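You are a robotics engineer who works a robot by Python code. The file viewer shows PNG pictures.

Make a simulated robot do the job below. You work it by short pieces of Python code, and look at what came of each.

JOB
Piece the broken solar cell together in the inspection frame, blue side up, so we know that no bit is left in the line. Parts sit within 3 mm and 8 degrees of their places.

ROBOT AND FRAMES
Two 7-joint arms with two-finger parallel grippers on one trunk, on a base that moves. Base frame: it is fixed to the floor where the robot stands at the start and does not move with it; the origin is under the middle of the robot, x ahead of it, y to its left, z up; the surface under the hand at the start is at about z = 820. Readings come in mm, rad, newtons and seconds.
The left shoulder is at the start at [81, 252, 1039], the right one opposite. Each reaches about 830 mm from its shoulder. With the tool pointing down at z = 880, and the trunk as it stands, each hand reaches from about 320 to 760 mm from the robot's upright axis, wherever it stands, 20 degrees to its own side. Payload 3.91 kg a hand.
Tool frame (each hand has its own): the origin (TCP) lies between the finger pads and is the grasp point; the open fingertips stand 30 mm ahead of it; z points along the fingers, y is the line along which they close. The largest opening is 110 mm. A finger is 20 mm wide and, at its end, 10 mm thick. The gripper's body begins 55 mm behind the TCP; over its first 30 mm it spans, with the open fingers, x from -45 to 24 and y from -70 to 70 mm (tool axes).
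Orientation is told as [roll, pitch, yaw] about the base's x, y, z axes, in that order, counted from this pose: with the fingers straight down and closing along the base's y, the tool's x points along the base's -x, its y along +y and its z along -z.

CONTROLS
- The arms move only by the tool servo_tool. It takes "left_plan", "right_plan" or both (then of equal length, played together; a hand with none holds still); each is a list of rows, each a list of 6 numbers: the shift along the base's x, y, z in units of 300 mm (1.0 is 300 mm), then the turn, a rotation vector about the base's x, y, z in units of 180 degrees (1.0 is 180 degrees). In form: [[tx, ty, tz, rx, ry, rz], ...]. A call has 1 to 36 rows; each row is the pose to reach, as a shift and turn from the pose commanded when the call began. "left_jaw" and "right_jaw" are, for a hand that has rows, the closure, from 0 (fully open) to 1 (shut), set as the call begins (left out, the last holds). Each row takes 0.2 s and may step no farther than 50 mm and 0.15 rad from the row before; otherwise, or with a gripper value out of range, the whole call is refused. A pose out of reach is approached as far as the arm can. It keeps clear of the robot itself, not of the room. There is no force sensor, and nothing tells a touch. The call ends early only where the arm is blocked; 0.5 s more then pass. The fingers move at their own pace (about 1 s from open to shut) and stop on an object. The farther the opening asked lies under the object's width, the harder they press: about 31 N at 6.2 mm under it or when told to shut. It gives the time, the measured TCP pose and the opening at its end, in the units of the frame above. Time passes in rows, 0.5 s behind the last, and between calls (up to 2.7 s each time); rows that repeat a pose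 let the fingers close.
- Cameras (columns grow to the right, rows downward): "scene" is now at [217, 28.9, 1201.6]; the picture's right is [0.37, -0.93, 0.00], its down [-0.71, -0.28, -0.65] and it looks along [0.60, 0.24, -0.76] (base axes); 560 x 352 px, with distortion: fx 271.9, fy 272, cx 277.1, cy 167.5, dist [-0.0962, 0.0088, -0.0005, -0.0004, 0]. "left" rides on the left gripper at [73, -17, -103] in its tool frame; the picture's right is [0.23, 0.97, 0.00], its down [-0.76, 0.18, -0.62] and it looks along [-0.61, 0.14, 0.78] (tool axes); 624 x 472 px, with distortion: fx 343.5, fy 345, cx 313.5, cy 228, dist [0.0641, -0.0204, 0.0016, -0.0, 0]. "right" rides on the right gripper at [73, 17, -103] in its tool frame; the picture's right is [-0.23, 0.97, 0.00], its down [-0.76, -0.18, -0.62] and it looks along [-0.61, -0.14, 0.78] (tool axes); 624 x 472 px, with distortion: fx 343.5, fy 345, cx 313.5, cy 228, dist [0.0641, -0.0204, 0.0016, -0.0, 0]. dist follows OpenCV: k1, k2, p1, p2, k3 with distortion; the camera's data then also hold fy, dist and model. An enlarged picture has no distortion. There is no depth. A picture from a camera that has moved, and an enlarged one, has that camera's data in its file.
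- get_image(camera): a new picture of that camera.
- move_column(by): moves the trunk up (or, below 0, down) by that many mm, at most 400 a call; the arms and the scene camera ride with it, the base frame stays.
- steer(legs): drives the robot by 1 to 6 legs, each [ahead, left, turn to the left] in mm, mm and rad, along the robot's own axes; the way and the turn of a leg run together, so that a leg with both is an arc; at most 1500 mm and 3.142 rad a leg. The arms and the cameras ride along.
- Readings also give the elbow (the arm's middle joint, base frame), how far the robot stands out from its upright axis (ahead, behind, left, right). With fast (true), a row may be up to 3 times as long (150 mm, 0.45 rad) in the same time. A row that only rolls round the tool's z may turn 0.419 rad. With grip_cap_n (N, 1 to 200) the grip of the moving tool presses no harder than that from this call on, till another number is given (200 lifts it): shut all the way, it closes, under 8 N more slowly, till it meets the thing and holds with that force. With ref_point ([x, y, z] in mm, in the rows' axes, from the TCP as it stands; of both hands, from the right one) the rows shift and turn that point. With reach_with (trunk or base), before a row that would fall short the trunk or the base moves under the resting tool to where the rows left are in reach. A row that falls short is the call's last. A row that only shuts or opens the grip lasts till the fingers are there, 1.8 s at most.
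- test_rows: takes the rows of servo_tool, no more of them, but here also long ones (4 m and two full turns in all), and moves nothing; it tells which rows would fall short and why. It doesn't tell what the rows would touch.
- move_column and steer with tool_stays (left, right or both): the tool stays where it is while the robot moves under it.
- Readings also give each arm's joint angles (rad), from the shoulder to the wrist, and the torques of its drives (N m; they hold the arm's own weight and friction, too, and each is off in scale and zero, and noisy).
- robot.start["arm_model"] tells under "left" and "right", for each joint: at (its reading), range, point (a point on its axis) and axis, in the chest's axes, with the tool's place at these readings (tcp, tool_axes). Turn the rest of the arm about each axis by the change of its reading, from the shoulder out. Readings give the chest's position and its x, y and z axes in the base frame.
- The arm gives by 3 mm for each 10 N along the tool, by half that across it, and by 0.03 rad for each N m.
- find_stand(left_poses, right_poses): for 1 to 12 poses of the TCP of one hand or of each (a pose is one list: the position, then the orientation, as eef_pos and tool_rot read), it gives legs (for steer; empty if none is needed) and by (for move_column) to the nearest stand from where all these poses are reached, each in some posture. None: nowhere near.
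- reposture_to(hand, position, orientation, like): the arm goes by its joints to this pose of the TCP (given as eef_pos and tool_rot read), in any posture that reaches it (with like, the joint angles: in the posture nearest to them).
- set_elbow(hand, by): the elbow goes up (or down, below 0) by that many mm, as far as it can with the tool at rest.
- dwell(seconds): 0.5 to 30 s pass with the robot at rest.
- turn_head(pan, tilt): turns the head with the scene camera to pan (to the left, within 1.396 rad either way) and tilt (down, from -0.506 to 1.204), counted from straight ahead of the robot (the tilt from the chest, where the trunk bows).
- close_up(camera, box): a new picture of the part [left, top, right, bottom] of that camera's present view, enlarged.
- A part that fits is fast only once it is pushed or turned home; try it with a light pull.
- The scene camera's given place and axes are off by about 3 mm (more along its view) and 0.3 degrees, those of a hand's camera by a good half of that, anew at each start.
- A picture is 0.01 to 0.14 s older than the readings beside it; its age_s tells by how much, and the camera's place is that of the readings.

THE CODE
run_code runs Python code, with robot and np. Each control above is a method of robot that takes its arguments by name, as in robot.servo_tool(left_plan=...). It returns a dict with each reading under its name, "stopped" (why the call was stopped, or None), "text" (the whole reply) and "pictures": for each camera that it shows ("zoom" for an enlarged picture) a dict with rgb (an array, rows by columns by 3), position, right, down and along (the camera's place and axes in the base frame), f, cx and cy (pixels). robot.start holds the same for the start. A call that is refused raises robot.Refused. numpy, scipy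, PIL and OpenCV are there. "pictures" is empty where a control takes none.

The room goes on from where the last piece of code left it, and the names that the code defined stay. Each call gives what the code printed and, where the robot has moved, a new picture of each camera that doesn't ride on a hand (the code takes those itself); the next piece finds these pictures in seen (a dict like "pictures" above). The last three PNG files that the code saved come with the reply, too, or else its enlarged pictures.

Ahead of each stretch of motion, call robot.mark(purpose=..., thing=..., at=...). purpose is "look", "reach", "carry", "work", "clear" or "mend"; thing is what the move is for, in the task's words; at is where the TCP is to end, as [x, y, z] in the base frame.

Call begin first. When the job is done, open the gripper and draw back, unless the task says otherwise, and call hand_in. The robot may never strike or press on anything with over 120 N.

Request:
begin()

```text
The code runs in /workdir/runs/start0.
time: 0.0
left_eef_pos: [335.9, 271.5, 1163.5]
left_tool_rot: [-0.001, -0.001, 0.002]
left_finger_gap: 110.0
left_joint angles: [0.447, 2.286, 0.871, 1.967, 2.498, -1.766, 0.878]
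left_joint torques: [7.99, 6.86, 3.85, -5.82, 0.01, 0.02, -0.04]
left_elbow: [136.0, 489.3, 1266.5]
right_eef_pos: [429.5, -56.3, 1105.7]
right_tool_rot: [-0.001, 0.0, -0.002]
right_finger_gap: 109.9
right_joint angles: [2.484, 0.314, -1.171, 1.674, -1.175, 2.011, -1.627]
right_joint torques: [17.43, -0.03, 9.34, -2.79, -0.43, -0.05, 0.12]
right_elbow: [382.9, -326.2, 1153.1]
trunk travel left (down, up): [-300.0, 214.0]
robot x, y, heading: [2.5, -3.0, 0.002]
stands out: [481.0, 316.0, 568.0, 399.0]
chest position: [64.7, -0.4, 1049.7]
chest axes: [[0.8328, 0.0, -0.5536], [0.0, 1.0, 0.0], [0.5536, 0.0, 0.8328]]
head pan, tilt: [0.382, 0.866]
at 0 s; pictures: scene
```

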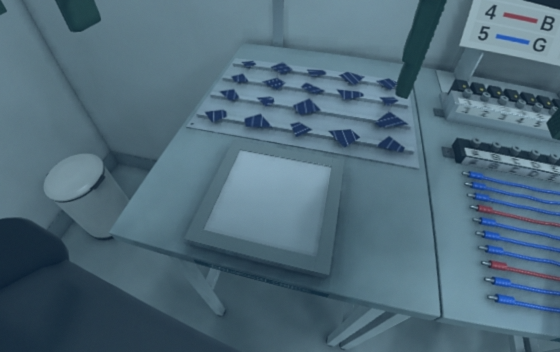

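```python
from PIL import Image
import cv2, json
print(robot.start.keys())
for k,v in robot.start.items():
    if k not in ('pictures','text'): print(k, v)
p=robot.start['pictures']['scene']
print({k:v for k,v in p.items() if k!='rgb'})
def save(p,name,scale=1):
    im=Image.fromarray(np.asarray(p['rgb']).astype(np.uint8))
    if scale!=1: im=im.resize((int(im.width*scale),int(im.height*scale)),Image.LANCZOS)
    im.save(name)
z=robot.close_up(camera='scene',box=[180,40,430,180])
print(z['text'])
zp=z['pictures']['zoom']; print({k:v for k,v in zp.items() if k!='rgb'}, zp['rgb'].shape)
save(zp,'z1.png')
l=robot.get_image(camera='left'); r=robot.get_image(camera='right')
save(l['pictures']['left'],'l.png'); save(r['pictures']['right'],'r.png')
print(l['text'])
```

```text
dict_keys(['stopped', 'text', 'time', 'left_eef_pos', 'left_tool_rot', 'left_finger_gap', 'left_joint angles', 'left_joint torques', 'left_elbow', 'right_eef_pos', 'right_tool_rot', 'right_finger_gap', 'right_joint angles', 'right_joint torques', 'right_elbow', 'trunk travel left (down, up)', 'robot x, y, heading', 'stands out', 'chest position', 'chest axes', 'head pan, tilt', 'pictures', 'arm_model'])
stopped None
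time 0.0
left_eef_pos [335.9, 271.5, 1163.5]
left_tool_rot [-0.001, -0.001, 0.002]
left_finger_gap 110.0
left_joint angles [0.447, 2.286, 0.871, 1.967, 2.498, -1.766, 0.878]
left_joint torques [7.99, 6.86, 3.85, -5.82, 0.01, 0.02, -0.04]
left_elbow [136.0, 489.3, 1266.5]
right_eef_pos [429.5, -56.3, 1105.7]
right_tool_rot [-0.001, 0.0, -0.002]
right_finger_gap 109.9
right_joint angles [2.484, 0.314, -1.171, 1.674, -1.175, 2.011, -1.627]
right_joint torques [17.43, -0.03, 9.34, -2.79, -0.43, -0.05, 0.12]
right_elbow [382.9, -326.2, 1153.1]
trunk travel left (down, up) [-300.0, 214.0]
robot x, y, heading [2.5, -3.0, 0.002]
stands out [481.0, 316.0, 568.0, 399.0]
chest position [64.7, -0.4, 1049.7]
chest axes [[0.8328, 0.0, -0.5536], [0.0, 1.0, 0.0], [0.5536, 0.0, 0.8328]]
head pan, tilt [0.382, 0.866]
arm_model {'left': {'at': [0.44646, 2.28568, 0.87179, 1.96646, 2.49826, -1.76627, 0.8786], 'range': [[-1.15192, 2.96706], [-0.40143, 2.56563], [-2.56563, 2.56563], [0.03491, 2.51327], [-2.86234, 2.86234], [-2.00713, 2.00713], [-3.00197, 3.00197]], 'point': [[20.0, 182.0, 0.0], [20.0, 252.0, 0.0], [-8.3, 327.4, 59.0], [-64.3, 488.3, 220.8], [-27.5, 429.2, 296.5], [59.1, 271.7, 402.9], [89.5, 271.7, 357.1]], 'axis': [[0.0, -1.0, 0.0], [0.902, 0.0, 0.4317], [0.283, -0.7551, -0.5913], [0.9002, 0.4219, -0.1079], [-0.4144, 0.7541, -0.5095], [-0.6401, -0.6395, -0.4258], [-0.5541, 0.0004, 0.8324]], 'slides': [False, False, False, False, False, False, False], 'tcp': [164.3, 271.6, 244.7], 'tool_axes': [[-0.8324, -0.0016, -0.5541], [-0.0011, 1.0, -0.0012], [0.5541, -0.0004, -0.8324]]}, 'right': {'at': [2.48325, 0.31398, -1.17112, 1.67412, -1.17391, 2.00992, -1.62647], 'range': [[-1.15192, 2.96706], [-0.40143, 2.56563], [-2.56563, 2.56563], [0.03491, 2.51327], [-2.86234, 2.86234], [-2.00713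, 2.00713], [-3.00197, 3.00197]], 'point': [[20.0, -182.0, 0.0], [20.0, -252.0, 0.0], [78.1, -282.8, 75.1], [209.7, -328.5, 264.3], [207.6, -246.2, 325.8], [167.3, -57.5, 405.8], [197.8, -57.4, 360.0]], 'axis': [[0.0, -1.0, 0.0], [0.791, 0.0, -0.6118], [0.5819, -0.3088, 0.7523], [-0.8022, -0.3701, 0.4686], [-0.193, 0.9033, 0.3831], [-0.8312, 0.0569, -0.553], [0.554, 0.0007, -0.8325]], 'slides': [False, False, False, False, False, False, False], 'tcp': [272.6, -57.4, 247.6], 'tool_axes': [[-0.8325, 0.0013, -0.554], [0.0007, 1.0, 0.0013], [0.554, 0.0007, -0.8325]]}}
{'position': array([ 217. ,   28.9, 1201.6]), 'right': array([ 0.3731, -0.9278,  0.    ]), 'down': array([-0.7062, -0.2839, -0.6486]), 'along': array([ 0.6018,  0.242 , -0.7611]), 'f': 271.9, 'cx': 277.1, 'cy': 167.5, 'fy': 272.0, 'dist': array([-0.0962,  0.0088, -0.0005, -0.0004,  0.    ]), 'model': 'radial', 'age_s': 0.013}
2.14 times; it has an f, cx and cy of its own
{'position': array([ 217. ,   28.9, 1201.6]), 'right': array([ 0.3731, -0.9278,  0.    ]), 'down': array([-0.7062, -0.2839, -0.6486]), 'along': array([ 0.6018,  0.242 , -0.7611]), 'f': 580.6, 'cx': 214.4, 'cy': 304.9, 'age_s': 0.013} (350, 560, 3)
taken
at 0 s; pictures: z1.png, l.png, r.png
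```

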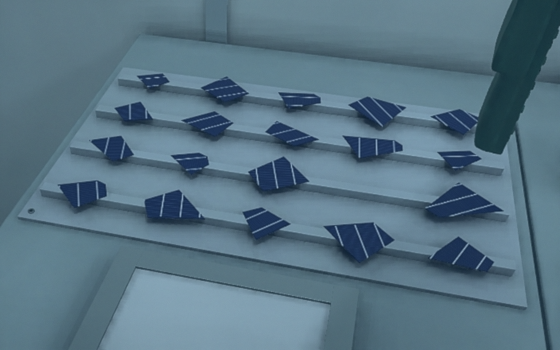

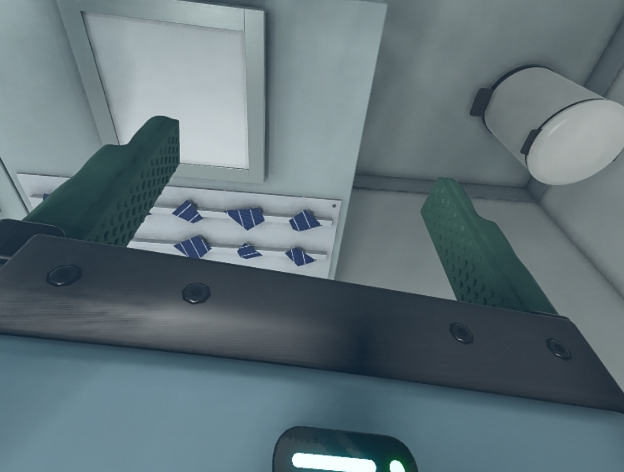

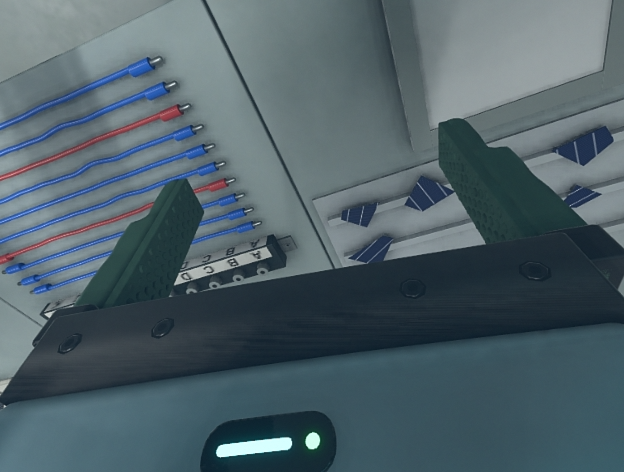

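```python
def zoom(cam,box,name=None,scale=1):
    z=robot.close_up(camera=cam,box=box)
    zp=z['pictures']['zoom']
    if name: save(zp,name,scale)
    return zp
zf=zoom('scene',[170,140,360,290],'zf.png',2)
za=zoom('scene',[190,50,310,150],'za.png',2)
zb=zoom('scene',[295,60,425,170],'zb.png',2)
print(zf['rgb'].shape,za['rgb'].shape,zb['rgb'].shape)
```

```text
(350, 560, 3) (350, 560, 3) (350, 560, 3)
at 0 s; pictures: zf.png, za.png, zb.png
```

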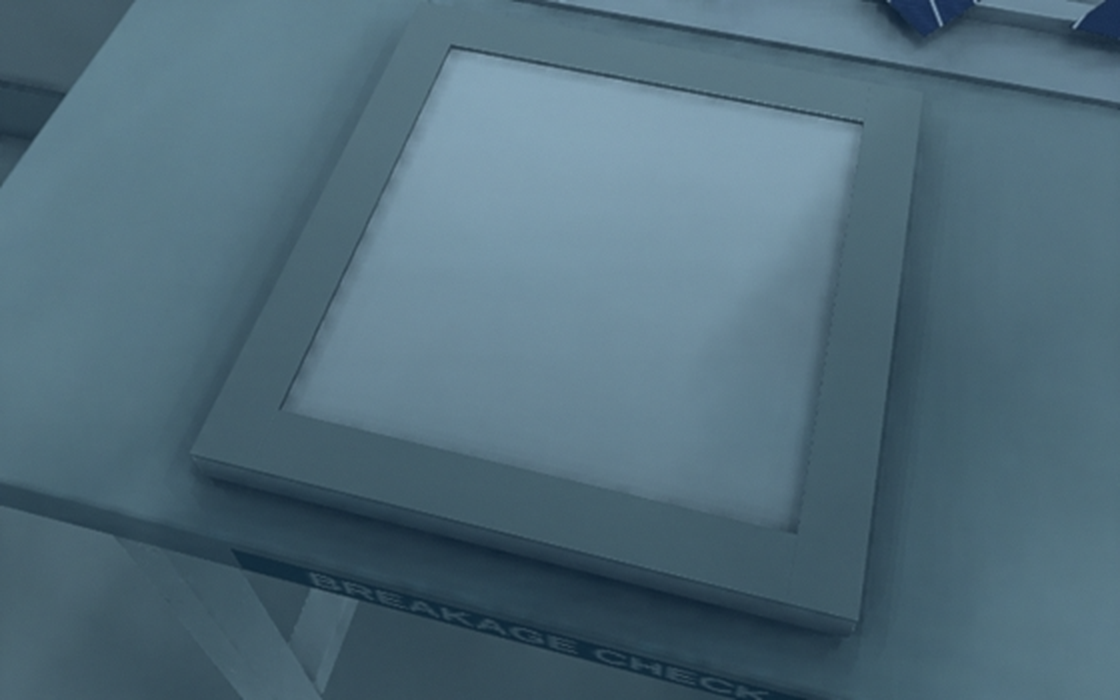

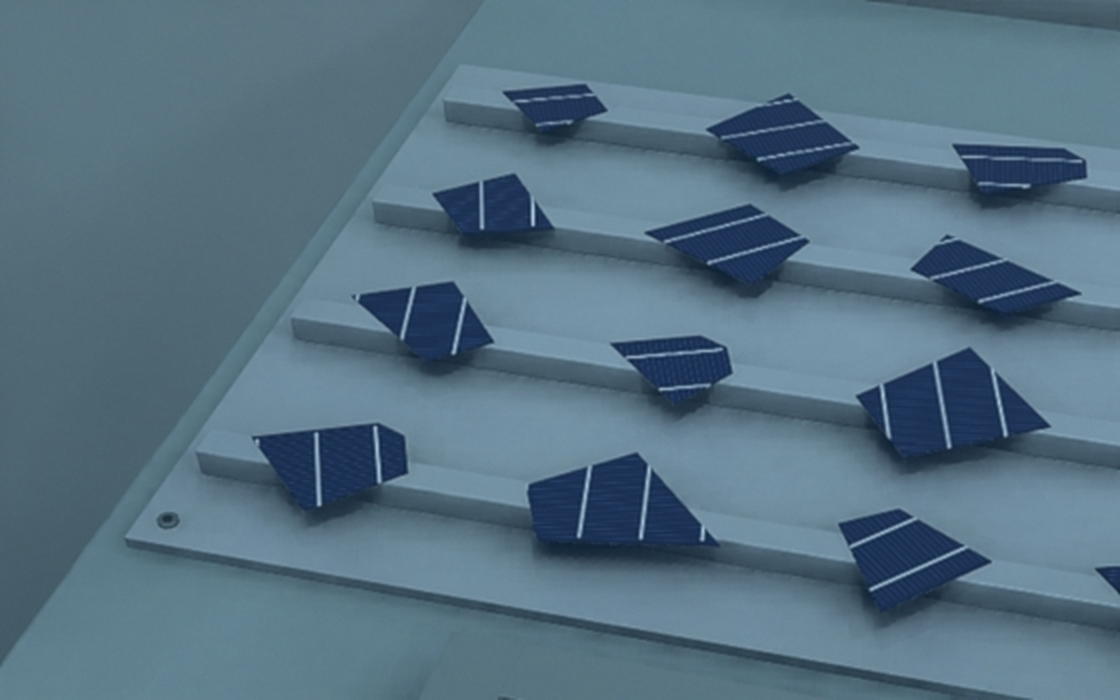

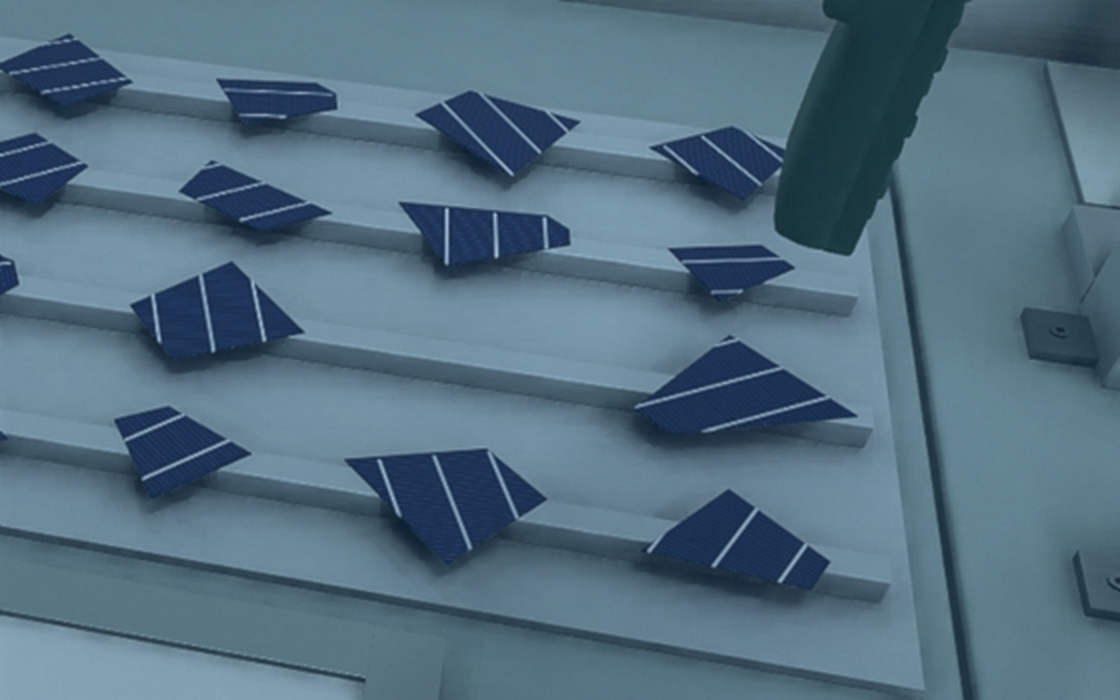

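```python
def proj(p,X):
    X=np.atleast_2d(np.asarray(X,float)); d=X-p['position']
    z=d@p['along']; x=d@p['right']/z; y=d@p['down']/z
    if 'dist' in p and p['dist'] is not None:
        k1,k2,p1,p2,k3=p['dist']; r2=x*x+y*y; f=1+k1*r2+k2*r2**2+k3*r2**3
        x,y=x*f+2*p1*x*y+p2*(r2+2*x*x), y*f+p1*(r2+2*y*y)+2*p2*x*y
    return np.stack([p['f']*x+p['cx'],p.get('fy',p['f'])*y+p['cy']],1)
def ray(p,uv):
    uv=np.atleast_2d(np.asarray(uv,float))
    if 'dist' in p and p['dist'] is not None:
        K=np.array([[p['f'],0,p['cx']],[0,p.get('fy',p['f']),p['cy']],[0,0,1]])
        xy=cv2.undistortPoints(uv.reshape(-1,1,2),K,np.asarray(p['dist'],float)).reshape(-1,2)
    else:
        xy=(uv-[p['cx'],p['cy']])/p['f']
    d=xy[:,:1]*p['right']+xy[:,1:]*p['down']+p['along']
    return d/np.linalg.norm(d,axis=1,keepdims=True)
def onz(p,uv,z):
    d=ray(p,uv); t=(z-p['position'][2])/d[:,2]
    return p['position']+d*t[:,None]
def tri(obs):
    A=np.zeros((3,3));b=np.zeros(3)
    for p,uv in obs:
        d=ray(p,uv)[0];M=np.eye(3)-np.outer(d,d);A+=M;b+=M@p['position']
    X=np.linalg.solve(A,b)
    return X,[float(np.linalg.norm(np.cross(X-p['position'],ray(p,uv)[0]))) for p,uv in obs]
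S0=robot.start['pictures']['scene']; L0=l['pictures']['left']; R0=r['pictures']['right']
print({k:v for k,v in L0.items() if k!='rgb'})
z1=zoom('scene',[240,100,300,140],'z1.png',2)
z2=zoom('left',[165,190,340,275],'z2.png',2)
z3=zoom('right',[330,160,470,270],'z3.png',2)
print(z1['f'],z2['f'],z3['f'])
```

```text
{'position': array([ 265. ,  253.5, 1266.1]), 'right': array([-2.284e-01,  9.736e-01,  3.000e-04]), 'down': array([0.7613, 0.1784, 0.6233]), 'along': array([ 0.6068,  0.1426, -0.7819]), 'f': 343.5, 'cx': 313.5, 'cy': 228.0, 'fy': 345.0, 'dist': array([ 0.0641, -0.0204,  0.0016, -0.    ,  0.    ]), 'model': 'radial', 'age_s': 0.03}
2351.4 1236.7 1479.5
at 0 s; pictures: z1.png, z2.png, z3.png
```

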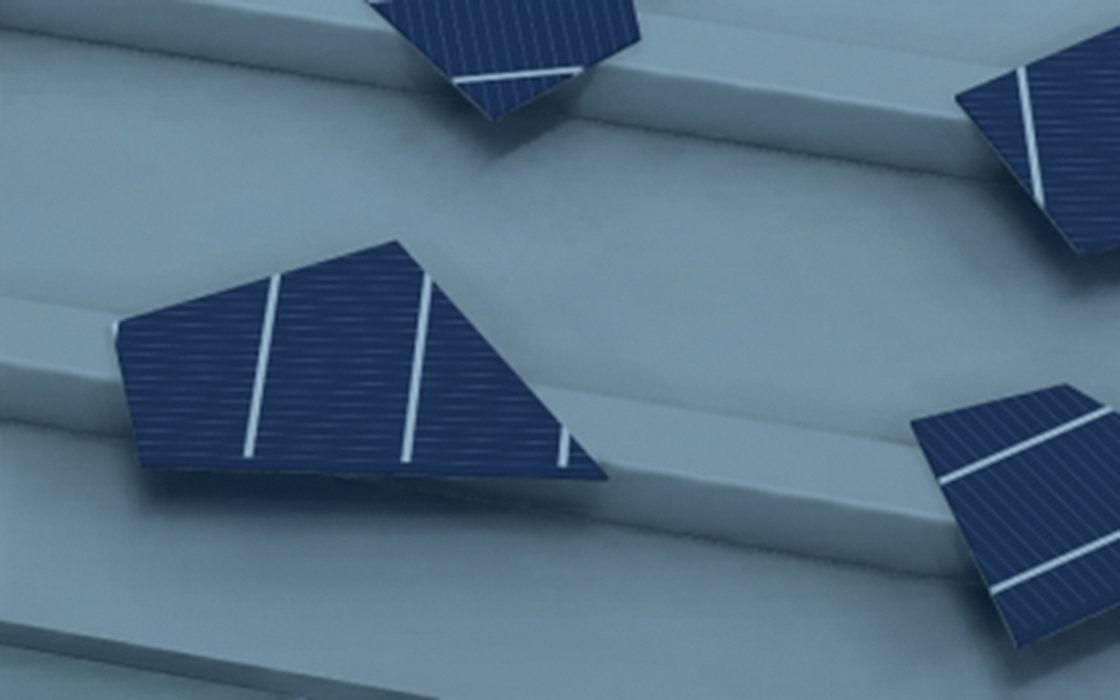

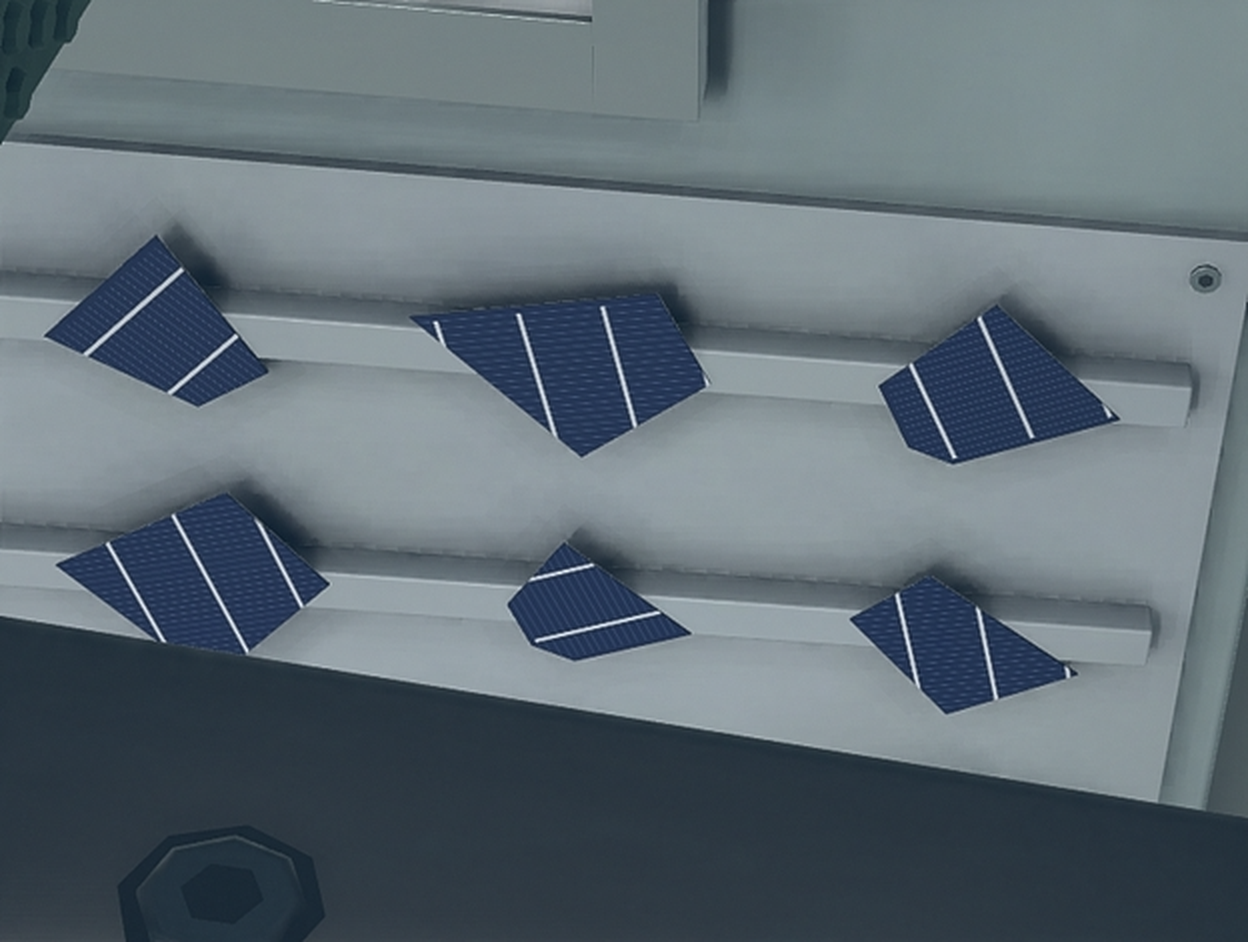

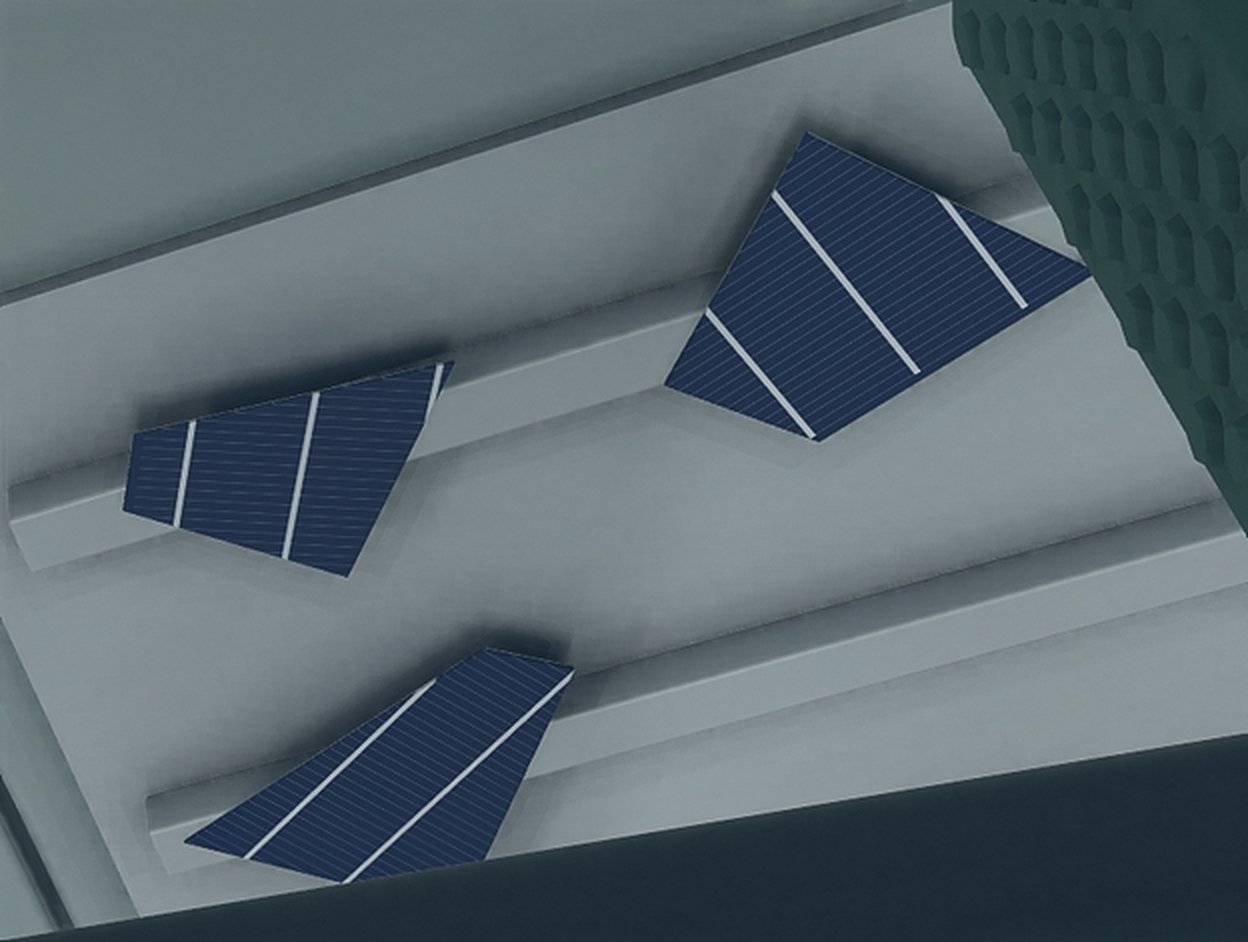

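```python
h=lambda uv:(np.array(uv)+0.5)/2-0.5
for a,b in [((608,479),(410,317)),((141,466),(659,293)),((397,240),(582,457)),((113,324),(711,385)),((1018,648),(156,236)),((911,421),(268,372)),((495,121),(566,541))]:
    print(tri([(z1,h(a)),(z2,h(b))]))
zfl=zoom('left',[50,0,290,200],'z2.png',2)
zfr=zoom('right',[380,0,624,185],'z3.png',2)
z4=zoom('left',[225,150,285,195],'z1.png',2)
```

```text
(array([593.15371061, 190.11035131, 843.29289797]), [0.9142046440987305, 0.9142046440987768])
(array([574.66921192, 240.3645979 , 843.84068123]), [0.9347833951043345, 0.9347833951043799])
(array([622.11165141, 229.59758107, 844.41340173]), [1.0957198922417672, 1.0957198922421436])
(array([595.8717872 , 254.40074416, 844.16698469]), [0.9009620954422557, 0.9009620954422066])
(array([585.12638433, 137.6157876 , 842.29423943]), [0.9202263403471104, 0.9202263403472701])
(array([614.96137237, 161.38664863, 843.46341081]), [1.2121754463541232, 1.2121754463538028])
(array([648.89573746, 228.60860334, 843.12120537]), [1.401418599000559, 1.4014185990005386])
at 0 s; pictures: z2.png, z3.png, z1.png
```

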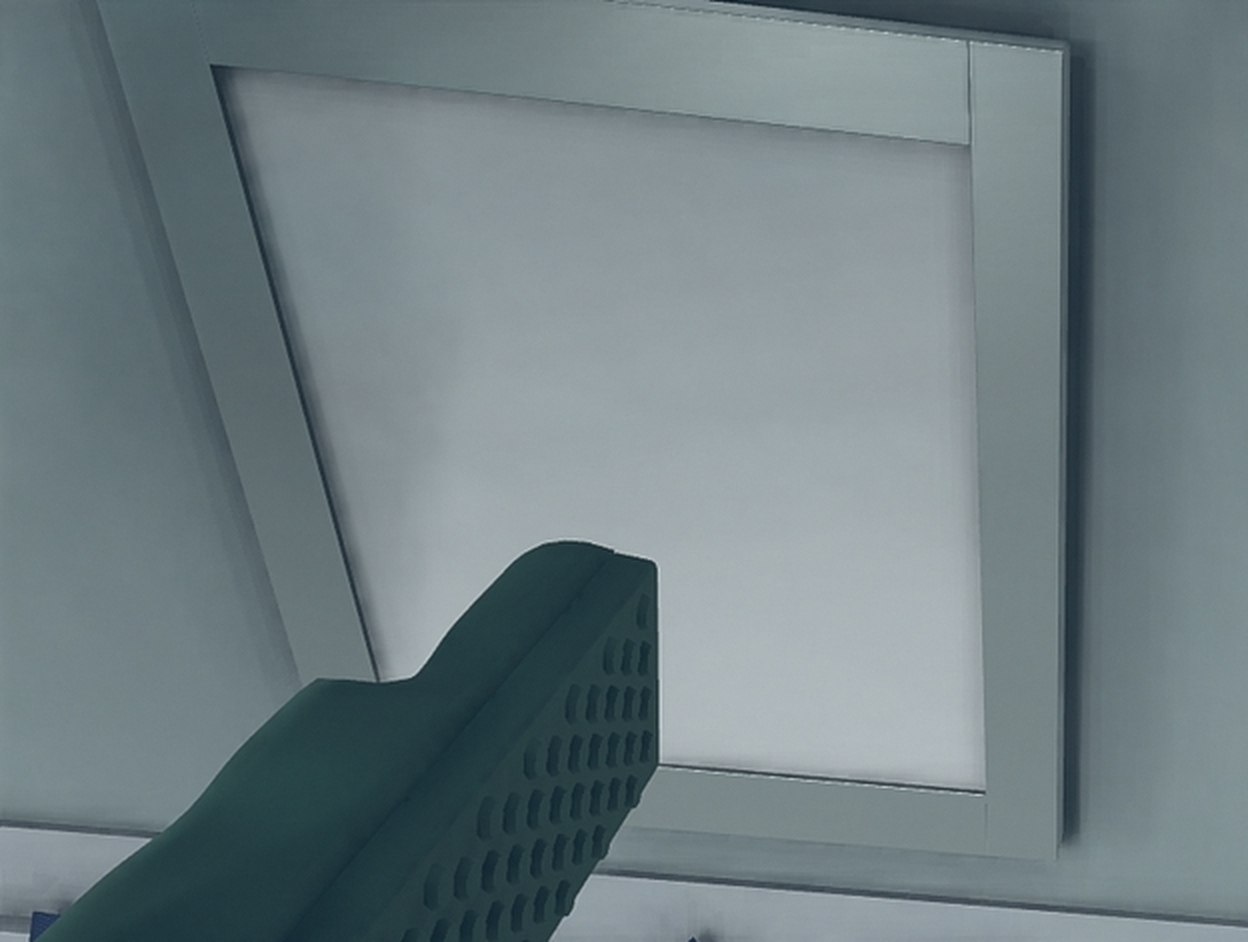

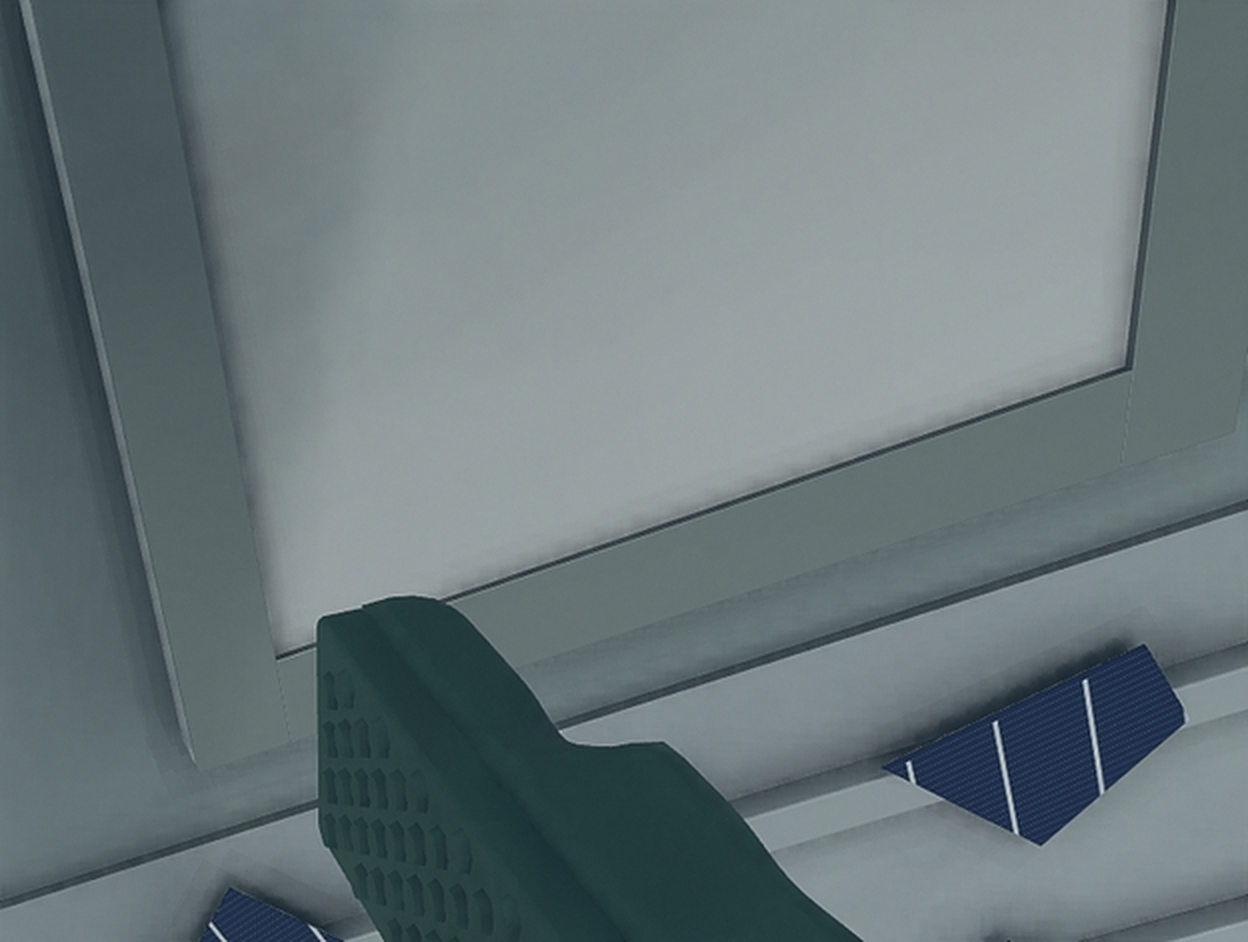

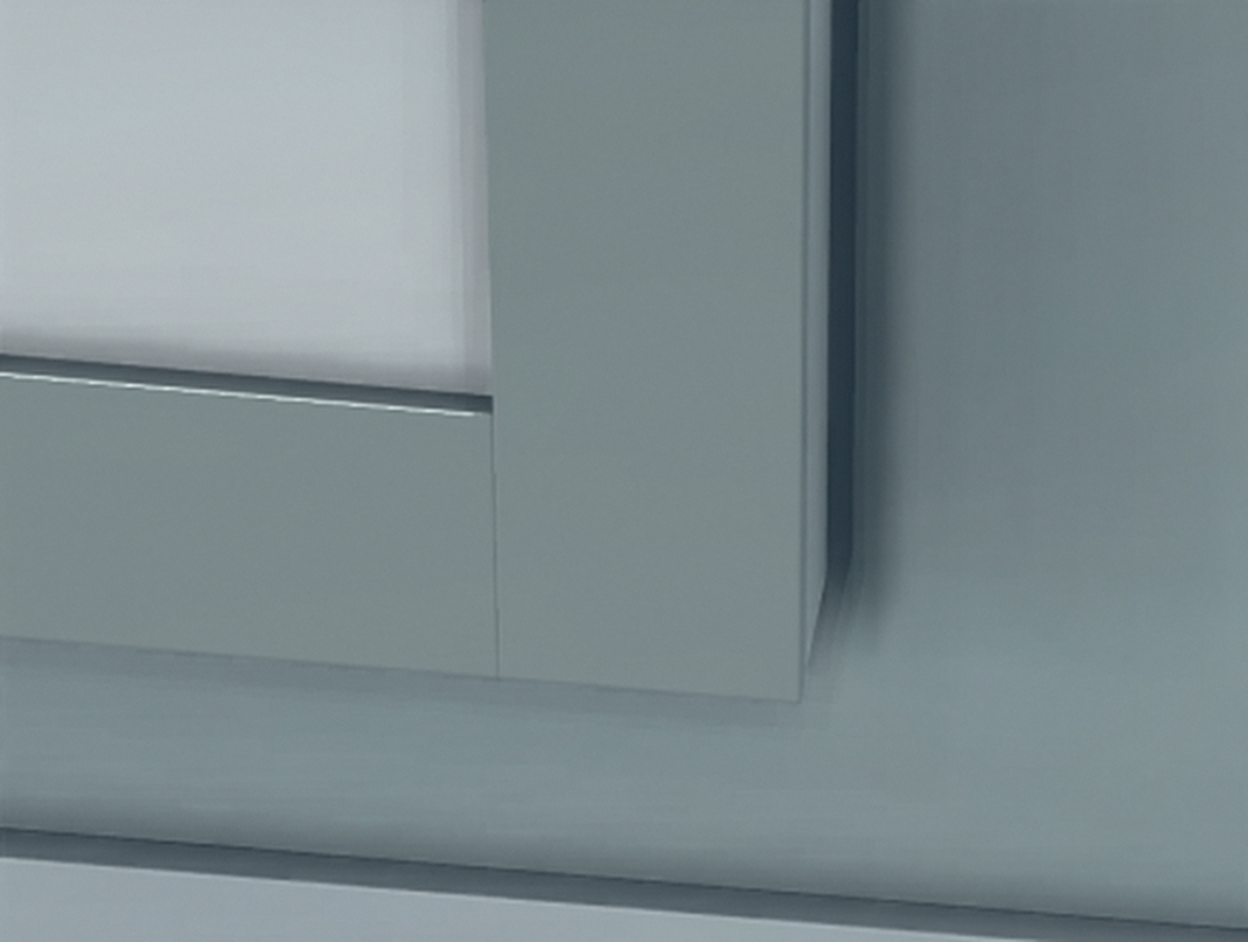

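```python
print('far-left', tri([(zf,h((451,45))),(zfl,h((986,794))),(zfr,h((1133,369)))]))
print('far-left LR', tri([(zfl,h((986,794))),(zfr,h((1133,369)))]))
print('far-right', tri([(zf,h((863,121))),(zfr,h((276,659)))]))
print('near-left', tri([(zf,h((280,408))),(zfl,h((970,145)))]))
print('near-right', tri([(zf,h((797,533))),(zfl,h((211,65)))]))
for a,b in [((410,317),(882,767)),((659,293),(1145,644)),((582,457),(1041,846))]:
    print('LR',tri([(z2,h(a)),(zfr,h(b))]))
for a,b in [((608,479),(882,767)),((141,466),(1145,644)),((397,240),(1041,846))]:
    print('SR',tri([(z1,h(a)),(zfr,h(b))]))
# shard centres in the scene picture
cs=[(215,116),(257,122),(299,129),(345,138),(391,146),
    (229,95),(266,101),(305,107),(389,120),
    (239,79),(273,83),(312,89),(349,95),(389,100),
    (248,64),(281,69),(316,73),(351,78),(388,84)]
ZS=[zoom('scene',[u-36,v-22,u+36,v+22]) for u,v in cs]
def ortho(p,c,z,half=45,res=0.15,ang=0):
    n=int(2*half/res)
    g=(np.arange(n)-(n-1)/2)*res
    # image up = +x, image right = -y
    U,V=np.meshgrid(g,g)
    X=np.stack([c[0]-V,c[1]-U,np.full_like(U,z)],-1).reshape(-1,3)
    uv=proj(p,X).reshape(n,n,2).astype(np.float32)
    return cv2.remap(np.asarray(p['rgb']).astype(np.uint8),uv[...,0],uv[...,1],cv2.INTER_CUBIC)
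C0=onz(S0,cs,841)
print(C0.round(1))
tiles=[ortho(p,c,841,res=0.3) for p,c in zip(ZS,C0)]
for i,t in enumerate(tiles): cv2.putText(t,str(i),(5,25),0,0.9,(255,255,0),2)
tiles.insert(8,np.zeros_like(tiles[0]))
M=np.vstack([np.hstack(tiles[5*k:5*k+5]) for k in (3,2,1,0)])
Image.fromarray(M).save('m.png')
```

```text
far-left (array([517.08352951, 219.80102489, 837.45089487]), [4.817863759918587, 0.5989778773898956, 4.313367954978111])
far-left LR (array([518.87323186, 218.82019833, 831.94354547]), [0.8541861663449054, 0.8541861663449005])
far-right (array([539.41588107,  53.39616941, 838.70522357]), [3.7902371235281667, 3.790237123528117])
near-left (array([348.67205463, 197.85372837, 846.0363119 ]), [0.028623924709225968, 0.028623924709218047])
near-right (array([371.8082327 ,  33.63478488, 843.39792312]), [0.16053567349481668, 0.16053567349485748])
LR (array([602.1709986 , 188.21757205, 828.33968657]), [1.167616353831821, 1.1676163538318542])
LR (array([584.3485466 , 240.05653799, 827.28651997]), [1.0811229097531694, 1.0811229097532782])
LR (array([632.94058612, 228.99319687, 828.06450766]), [1.243411804166024, 1.2434118041658493])
SR (array([600.90574206, 189.96484472, 833.02503385]), [4.6415114862419316, 4.641511486241919])
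SR (array([583.88424873, 242.33431146, 831.3563328 ]), [4.938115425507347, 4.938115425507311])
SR (array([631.42184574, 230.56359769, 833.13782217]), [5.003784011724536, 5.003784011724713])
[[585.2 317.3 841. ]
 [599.9 227.  841. ]
 [611.6 140.7 841. ]
 [620.7  49.6 841. ]
 [633.  -37.8 841. ]
 [662.8 326.5 841. ]
 [672.6 238.6 841. ]
 [684.3 151.7 841. ]
 [710.9 -25.3 841. ]
 [731.6 336.4 841. ]
 [745.5 252.  841. ]
 [756.4 157.7 841. ]
 [766.4  71.9 841. ]
 [784.2 -17.5 841. ]
 [805.9 348.3 841. ]
 [813.8 258.1 841. ]
 [829.3 169.3 841. ]
 [841.3  82.1 841. ]
 [852.   -8.1 841. ]]
at 0 s; pictures: m.png
```

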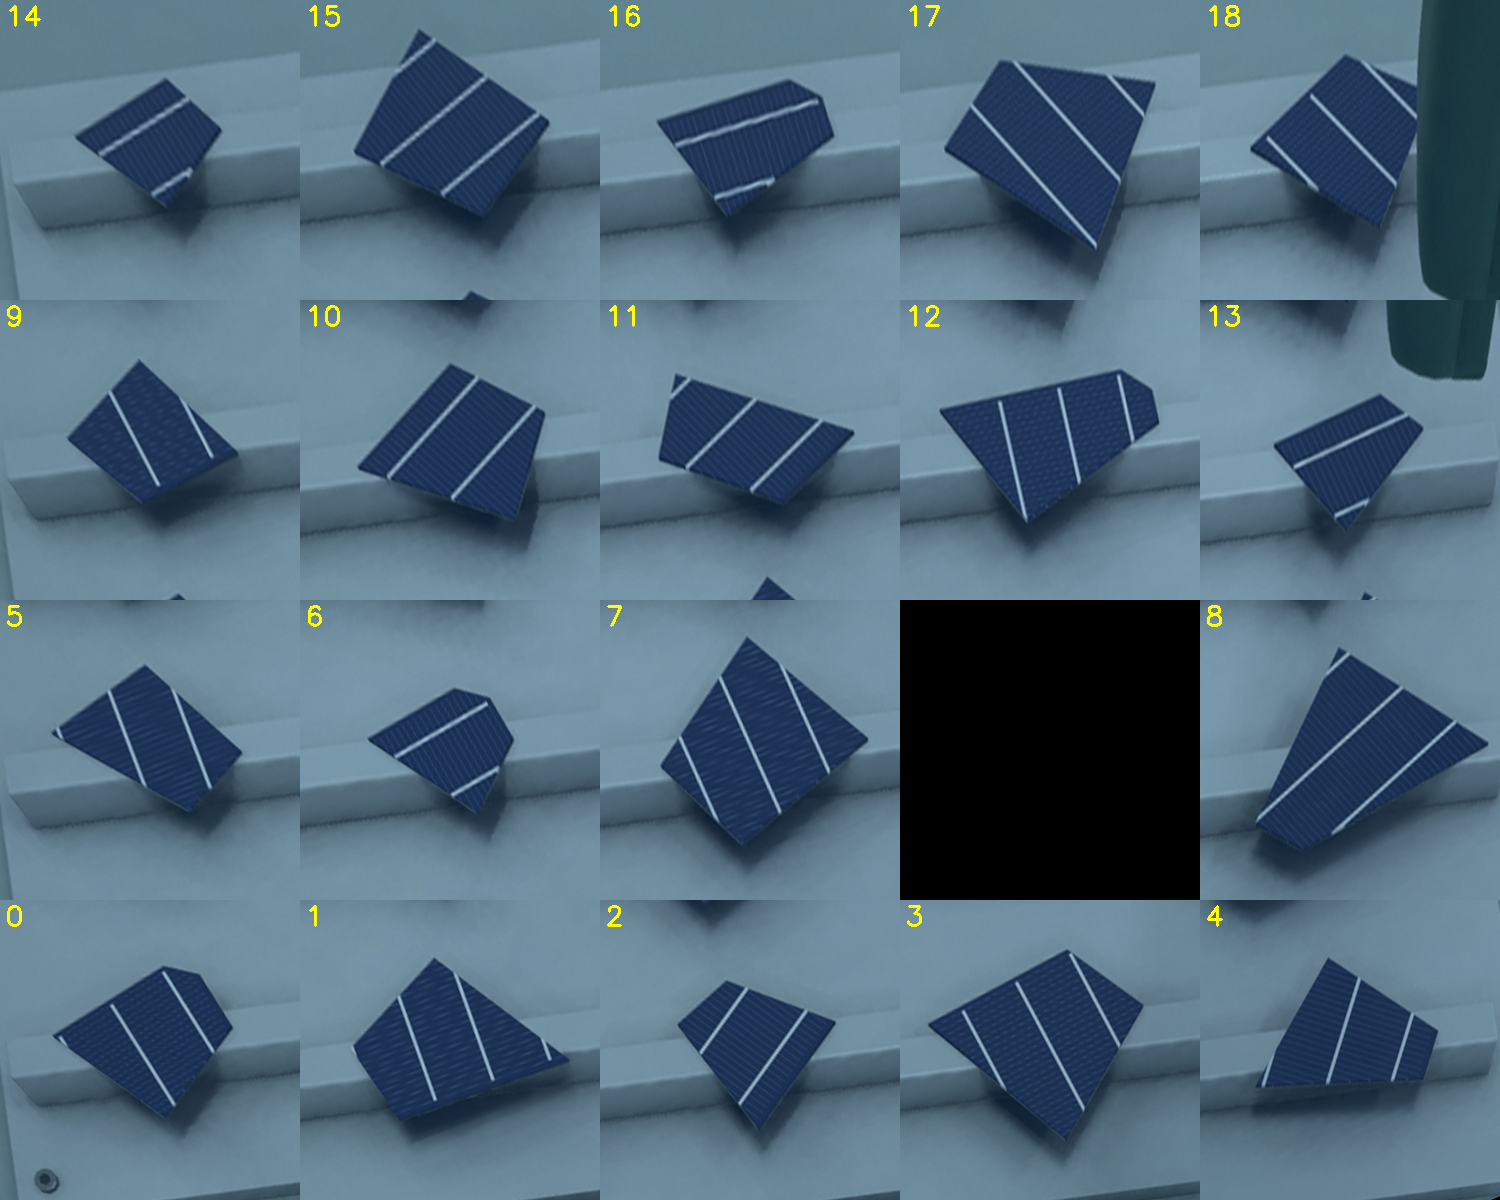

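```python
from scipy import ndimage as ndi
from scipy.optimize import least_squares
def bluemask(im):
    f=cv2.GaussianBlur(im.astype(np.float32),(0,0),1.0)
    r,g,b=f[...,0],f[...,1],f[...,2]
    return (b/(g+1)>1.42)&(b>45)
def hull_poly(mask,c,close=13):
    m=cv2.morphologyEx(mask.astype(np.uint8),cv2.MORPH_CLOSE,cv2.getStructuringElement(cv2.MORPH_ELLIPSE,(close,close)))
    lab,n=ndi.label(m)
    best=None
    for k in range(1,n+1):
        ys,xs=np.nonzero(lab==k)
        if len(xs)<300: continue
        d=np.hypot(xs.mean()-c[0],ys.mean()-c[1])
        if best is None or d<best[0]: best=(d,xs,ys)
    pts=np.stack(best[1:],1).astype(np.float32)
    return cv2.convexHull(pts).reshape(-1,2)
def reduce_poly(P,n):
    # drop the edge whose removal (extending its neighbours) or vertex whose removal costs least area
    P=[np.array(p,float) for p in P]
    cr=lambda a,b:a[0]*b[1]-a[1]*b[0]
    while len(P)>n:
        m=len(P);best=None
        for i in range(m):
            a,b,c,d=P[i-1],P[i],P[(i+1)%m],P[(i+2)%m]
            A=abs(cr(b-a,c-a))/2
            if best is None or A<best[0]: best=(A,'v',i,None)
            den=cr(b-a,d-c)
            if abs(den)>1e-9:
                t=cr(c-a,d-c)/den
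                if t>=1:
                    x=a+t*(b-a);A=abs(cr(x-b,c-b))/2
                    if A<best[0]: best=(A,'e',i,x)
        _,k,i,x=best
        if k=='v': P.pop(i)
        else:
            P[i]=x;P.pop((i+1)%m)
    return np.array(P)
def refine_poly(im,P,w=6,it=2):
    # subpixel edge fit: dark-blue inside to lighter outside, skipping busbars
    f=im.astype(np.float32); G=f[...,1]
    B=f[...,2]/(f[...,1]+1)
    P=np.array(P,float)
    for _ in range(it):
        c=P.mean(0);lines=[]
        for i in range(len(P)):
            a,b=P[i],P[(i+1)%len(P)];L=np.linalg.norm(b-a);t=(b-a)/L;nn=np.array([t[1],-t[0]])
            if nn@(a-c)<0: nn=-nn
            s=np.arange(min(4,L*.2),L-min(4,L*.2),1.0);o=np.arange(-w,w+.01,.25)
            Q=a+s[:,None,None]*t+o[None,:,None]*nn
            g=ndi.map_coordinates(G,[Q[...,1],Q[...,0]],order=1,mode='nearest')
            bb=ndi.map_coordinates(f[...,2]-f[...,1],[Q[...,1],Q[...,0]],order=1,mode='nearest')
            gin=g[:,:6].mean(1);gout=g[:,-6:].mean(1)
            med=np.median(gin)
            pts=[]
            for k in range(len(s)):
                if gin[k]>med*1.25+3 : continue
                if gout[k]-gin[k]>25: pr=(g[k]-gin[k])/(gout[k]-gin[k])
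                else:
                    bi,bo=bb[k,:6].mean(),bb[k,-6:].mean()
                    if bi-bo<6: continue
                    pr=(bb[k]-bi)/(bo-bi)
                j=np.nonzero((pr[:-1]<.5)&(pr[1:]>=.5))[0]
                if len(j)==0: continue
                j=j[0];oo=o[j]+.25*(.5-pr[j])/(pr[j+1]-pr[j])
                pts.append((s[k],oo))
            pts=np.array(pts)
            if len(pts)>=5:
                r=least_squares(lambda x:x[0]+x[1]*(pts[:,0]-L/2)-pts[:,1],[np.median(pts[:,1]),0],loss='cauchy',f_scale=.5).x
                a2=a+nn*(r[0]-r[1]*L/2);b2=b+nn*(r[0]+r[1]*L/2)
            else: a2,b2=a,b
            lines.append(np.cross([*a2,1],[*b2,1]))
        N=[]
        for i in range(len(P)):
            x=np.cross(lines[i-1],lines[i]);N.append(x[:2]/x[2])
        P=np.array(N)
    return P
def area(P): 
    P=np.asarray(P);x,y=P[:,0],P[:,1];return 0.5*np.sum(x*np.roll(y,-1)-y*np.roll(x,-1))
def centroid(P):
    P=np.asarray(P)[:,:2];x,y=P[:,0],P[:,1];c=x*np.roll(y,-1)-y*np.roll(x,-1)
    return np.array([((x+np.roll(x,-1))*c).sum(),((y+np.roll(y,-1))*c).sum()])/(3*c.sum())
NV={i:4 for i in range(19)}
for i in (0,6,12,16): NV[i]=5
RES=0.15;HALF=48
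def px2w(P,c,half=HALF,res=RES):
    n=int(2*half/res);q=(np.asarray(P)-(n-1)/2)*res
    return np.stack([c[0]-q[:,1],c[1]-q[:,0]],1)
def w2px(W,c,half=HALF,res=RES):
    n=int(2*half/res);W=np.atleast_2d(W)
    return np.stack([c[1]-W[:,1],c[0]-W[:,0]],1)/res+(n-1)/2
POLY={};ORT={};tiles=[]
for i in range(19):
    im=ortho(ZS[i],C0[i],841,HALF,RES);ORT[i]=im
    H=hull_poly(bluemask(im),(320,320),21)
    P=refine_poly(im,reduce_poly(H,NV[i]),w=8)
    W=px2w(P,C0[i])
    if area(W)<0: W=W[::-1]
    POLY[i]=W
    t=im.copy();cv2.polylines(t,[(P*16).astype(np.int32)],True,(255,0,0),1,cv2.LINE_AA,4)
    t=cv2.resize(t,(320,320),interpolation=cv2.INTER_AREA);cv2.putText(t,str(i),(5,25),0,0.9,(255,255,0),2);tiles.append(t)
    print(i,round(area(W)),np.linalg.norm(np.roll(W,-1,0)-W,axis=1).round(1))
print(sum(area(POLY[i]) for i in range(19)))
tiles.insert(8,np.zeros_like(tiles[0]))
Image.fromarray(np.vstack([np.hstack(tiles[5*k:5*k+5]) for k in (3,2,1,0)])).save('m.png')
```

```text
0 1312 [19.1 11.1 39.6 41.7 33.8]
1 1838 [50.5 36.9 34.7 52.7]
2 1079 [35.5 20.  39.8 39.8]
3 2081 [28.6 47.5 56.1 55.1]
4 1240 [39.7 44.4 50.5 15.1]
5 1236 [39.4 35.5 48.1 23.6]
6 887 [14.7 11.  30.7 40.  24.4]
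7 2024 [48.1 46.5 33.8 53.9]
8 2027 [54.  58.8 16.2 65.1]
9 1113 [40.8 32.4 30.3 32.2]
10 1499 [32.3 42.6 50.1 33.3]
11 1292 [57.2 26.4 40.1 30.4]
12 1626 [10.5 11.1 56.4 43.  49.7]
13 913 [16.9 36.1 34.  38.4]
14 865 [23.1 33.1 35.2 28.2]
15 1745 [48.5 42.2 43.6 34.1]
16 1199 [12.6 11.1 42.2 36.  39.8]
17 2099 [47.6 31.9 54.4 53. ]
18 1532 [28.3 40.8 46.1 44. ]
27606.567113920333
at 0 s; pictures: m.png
```

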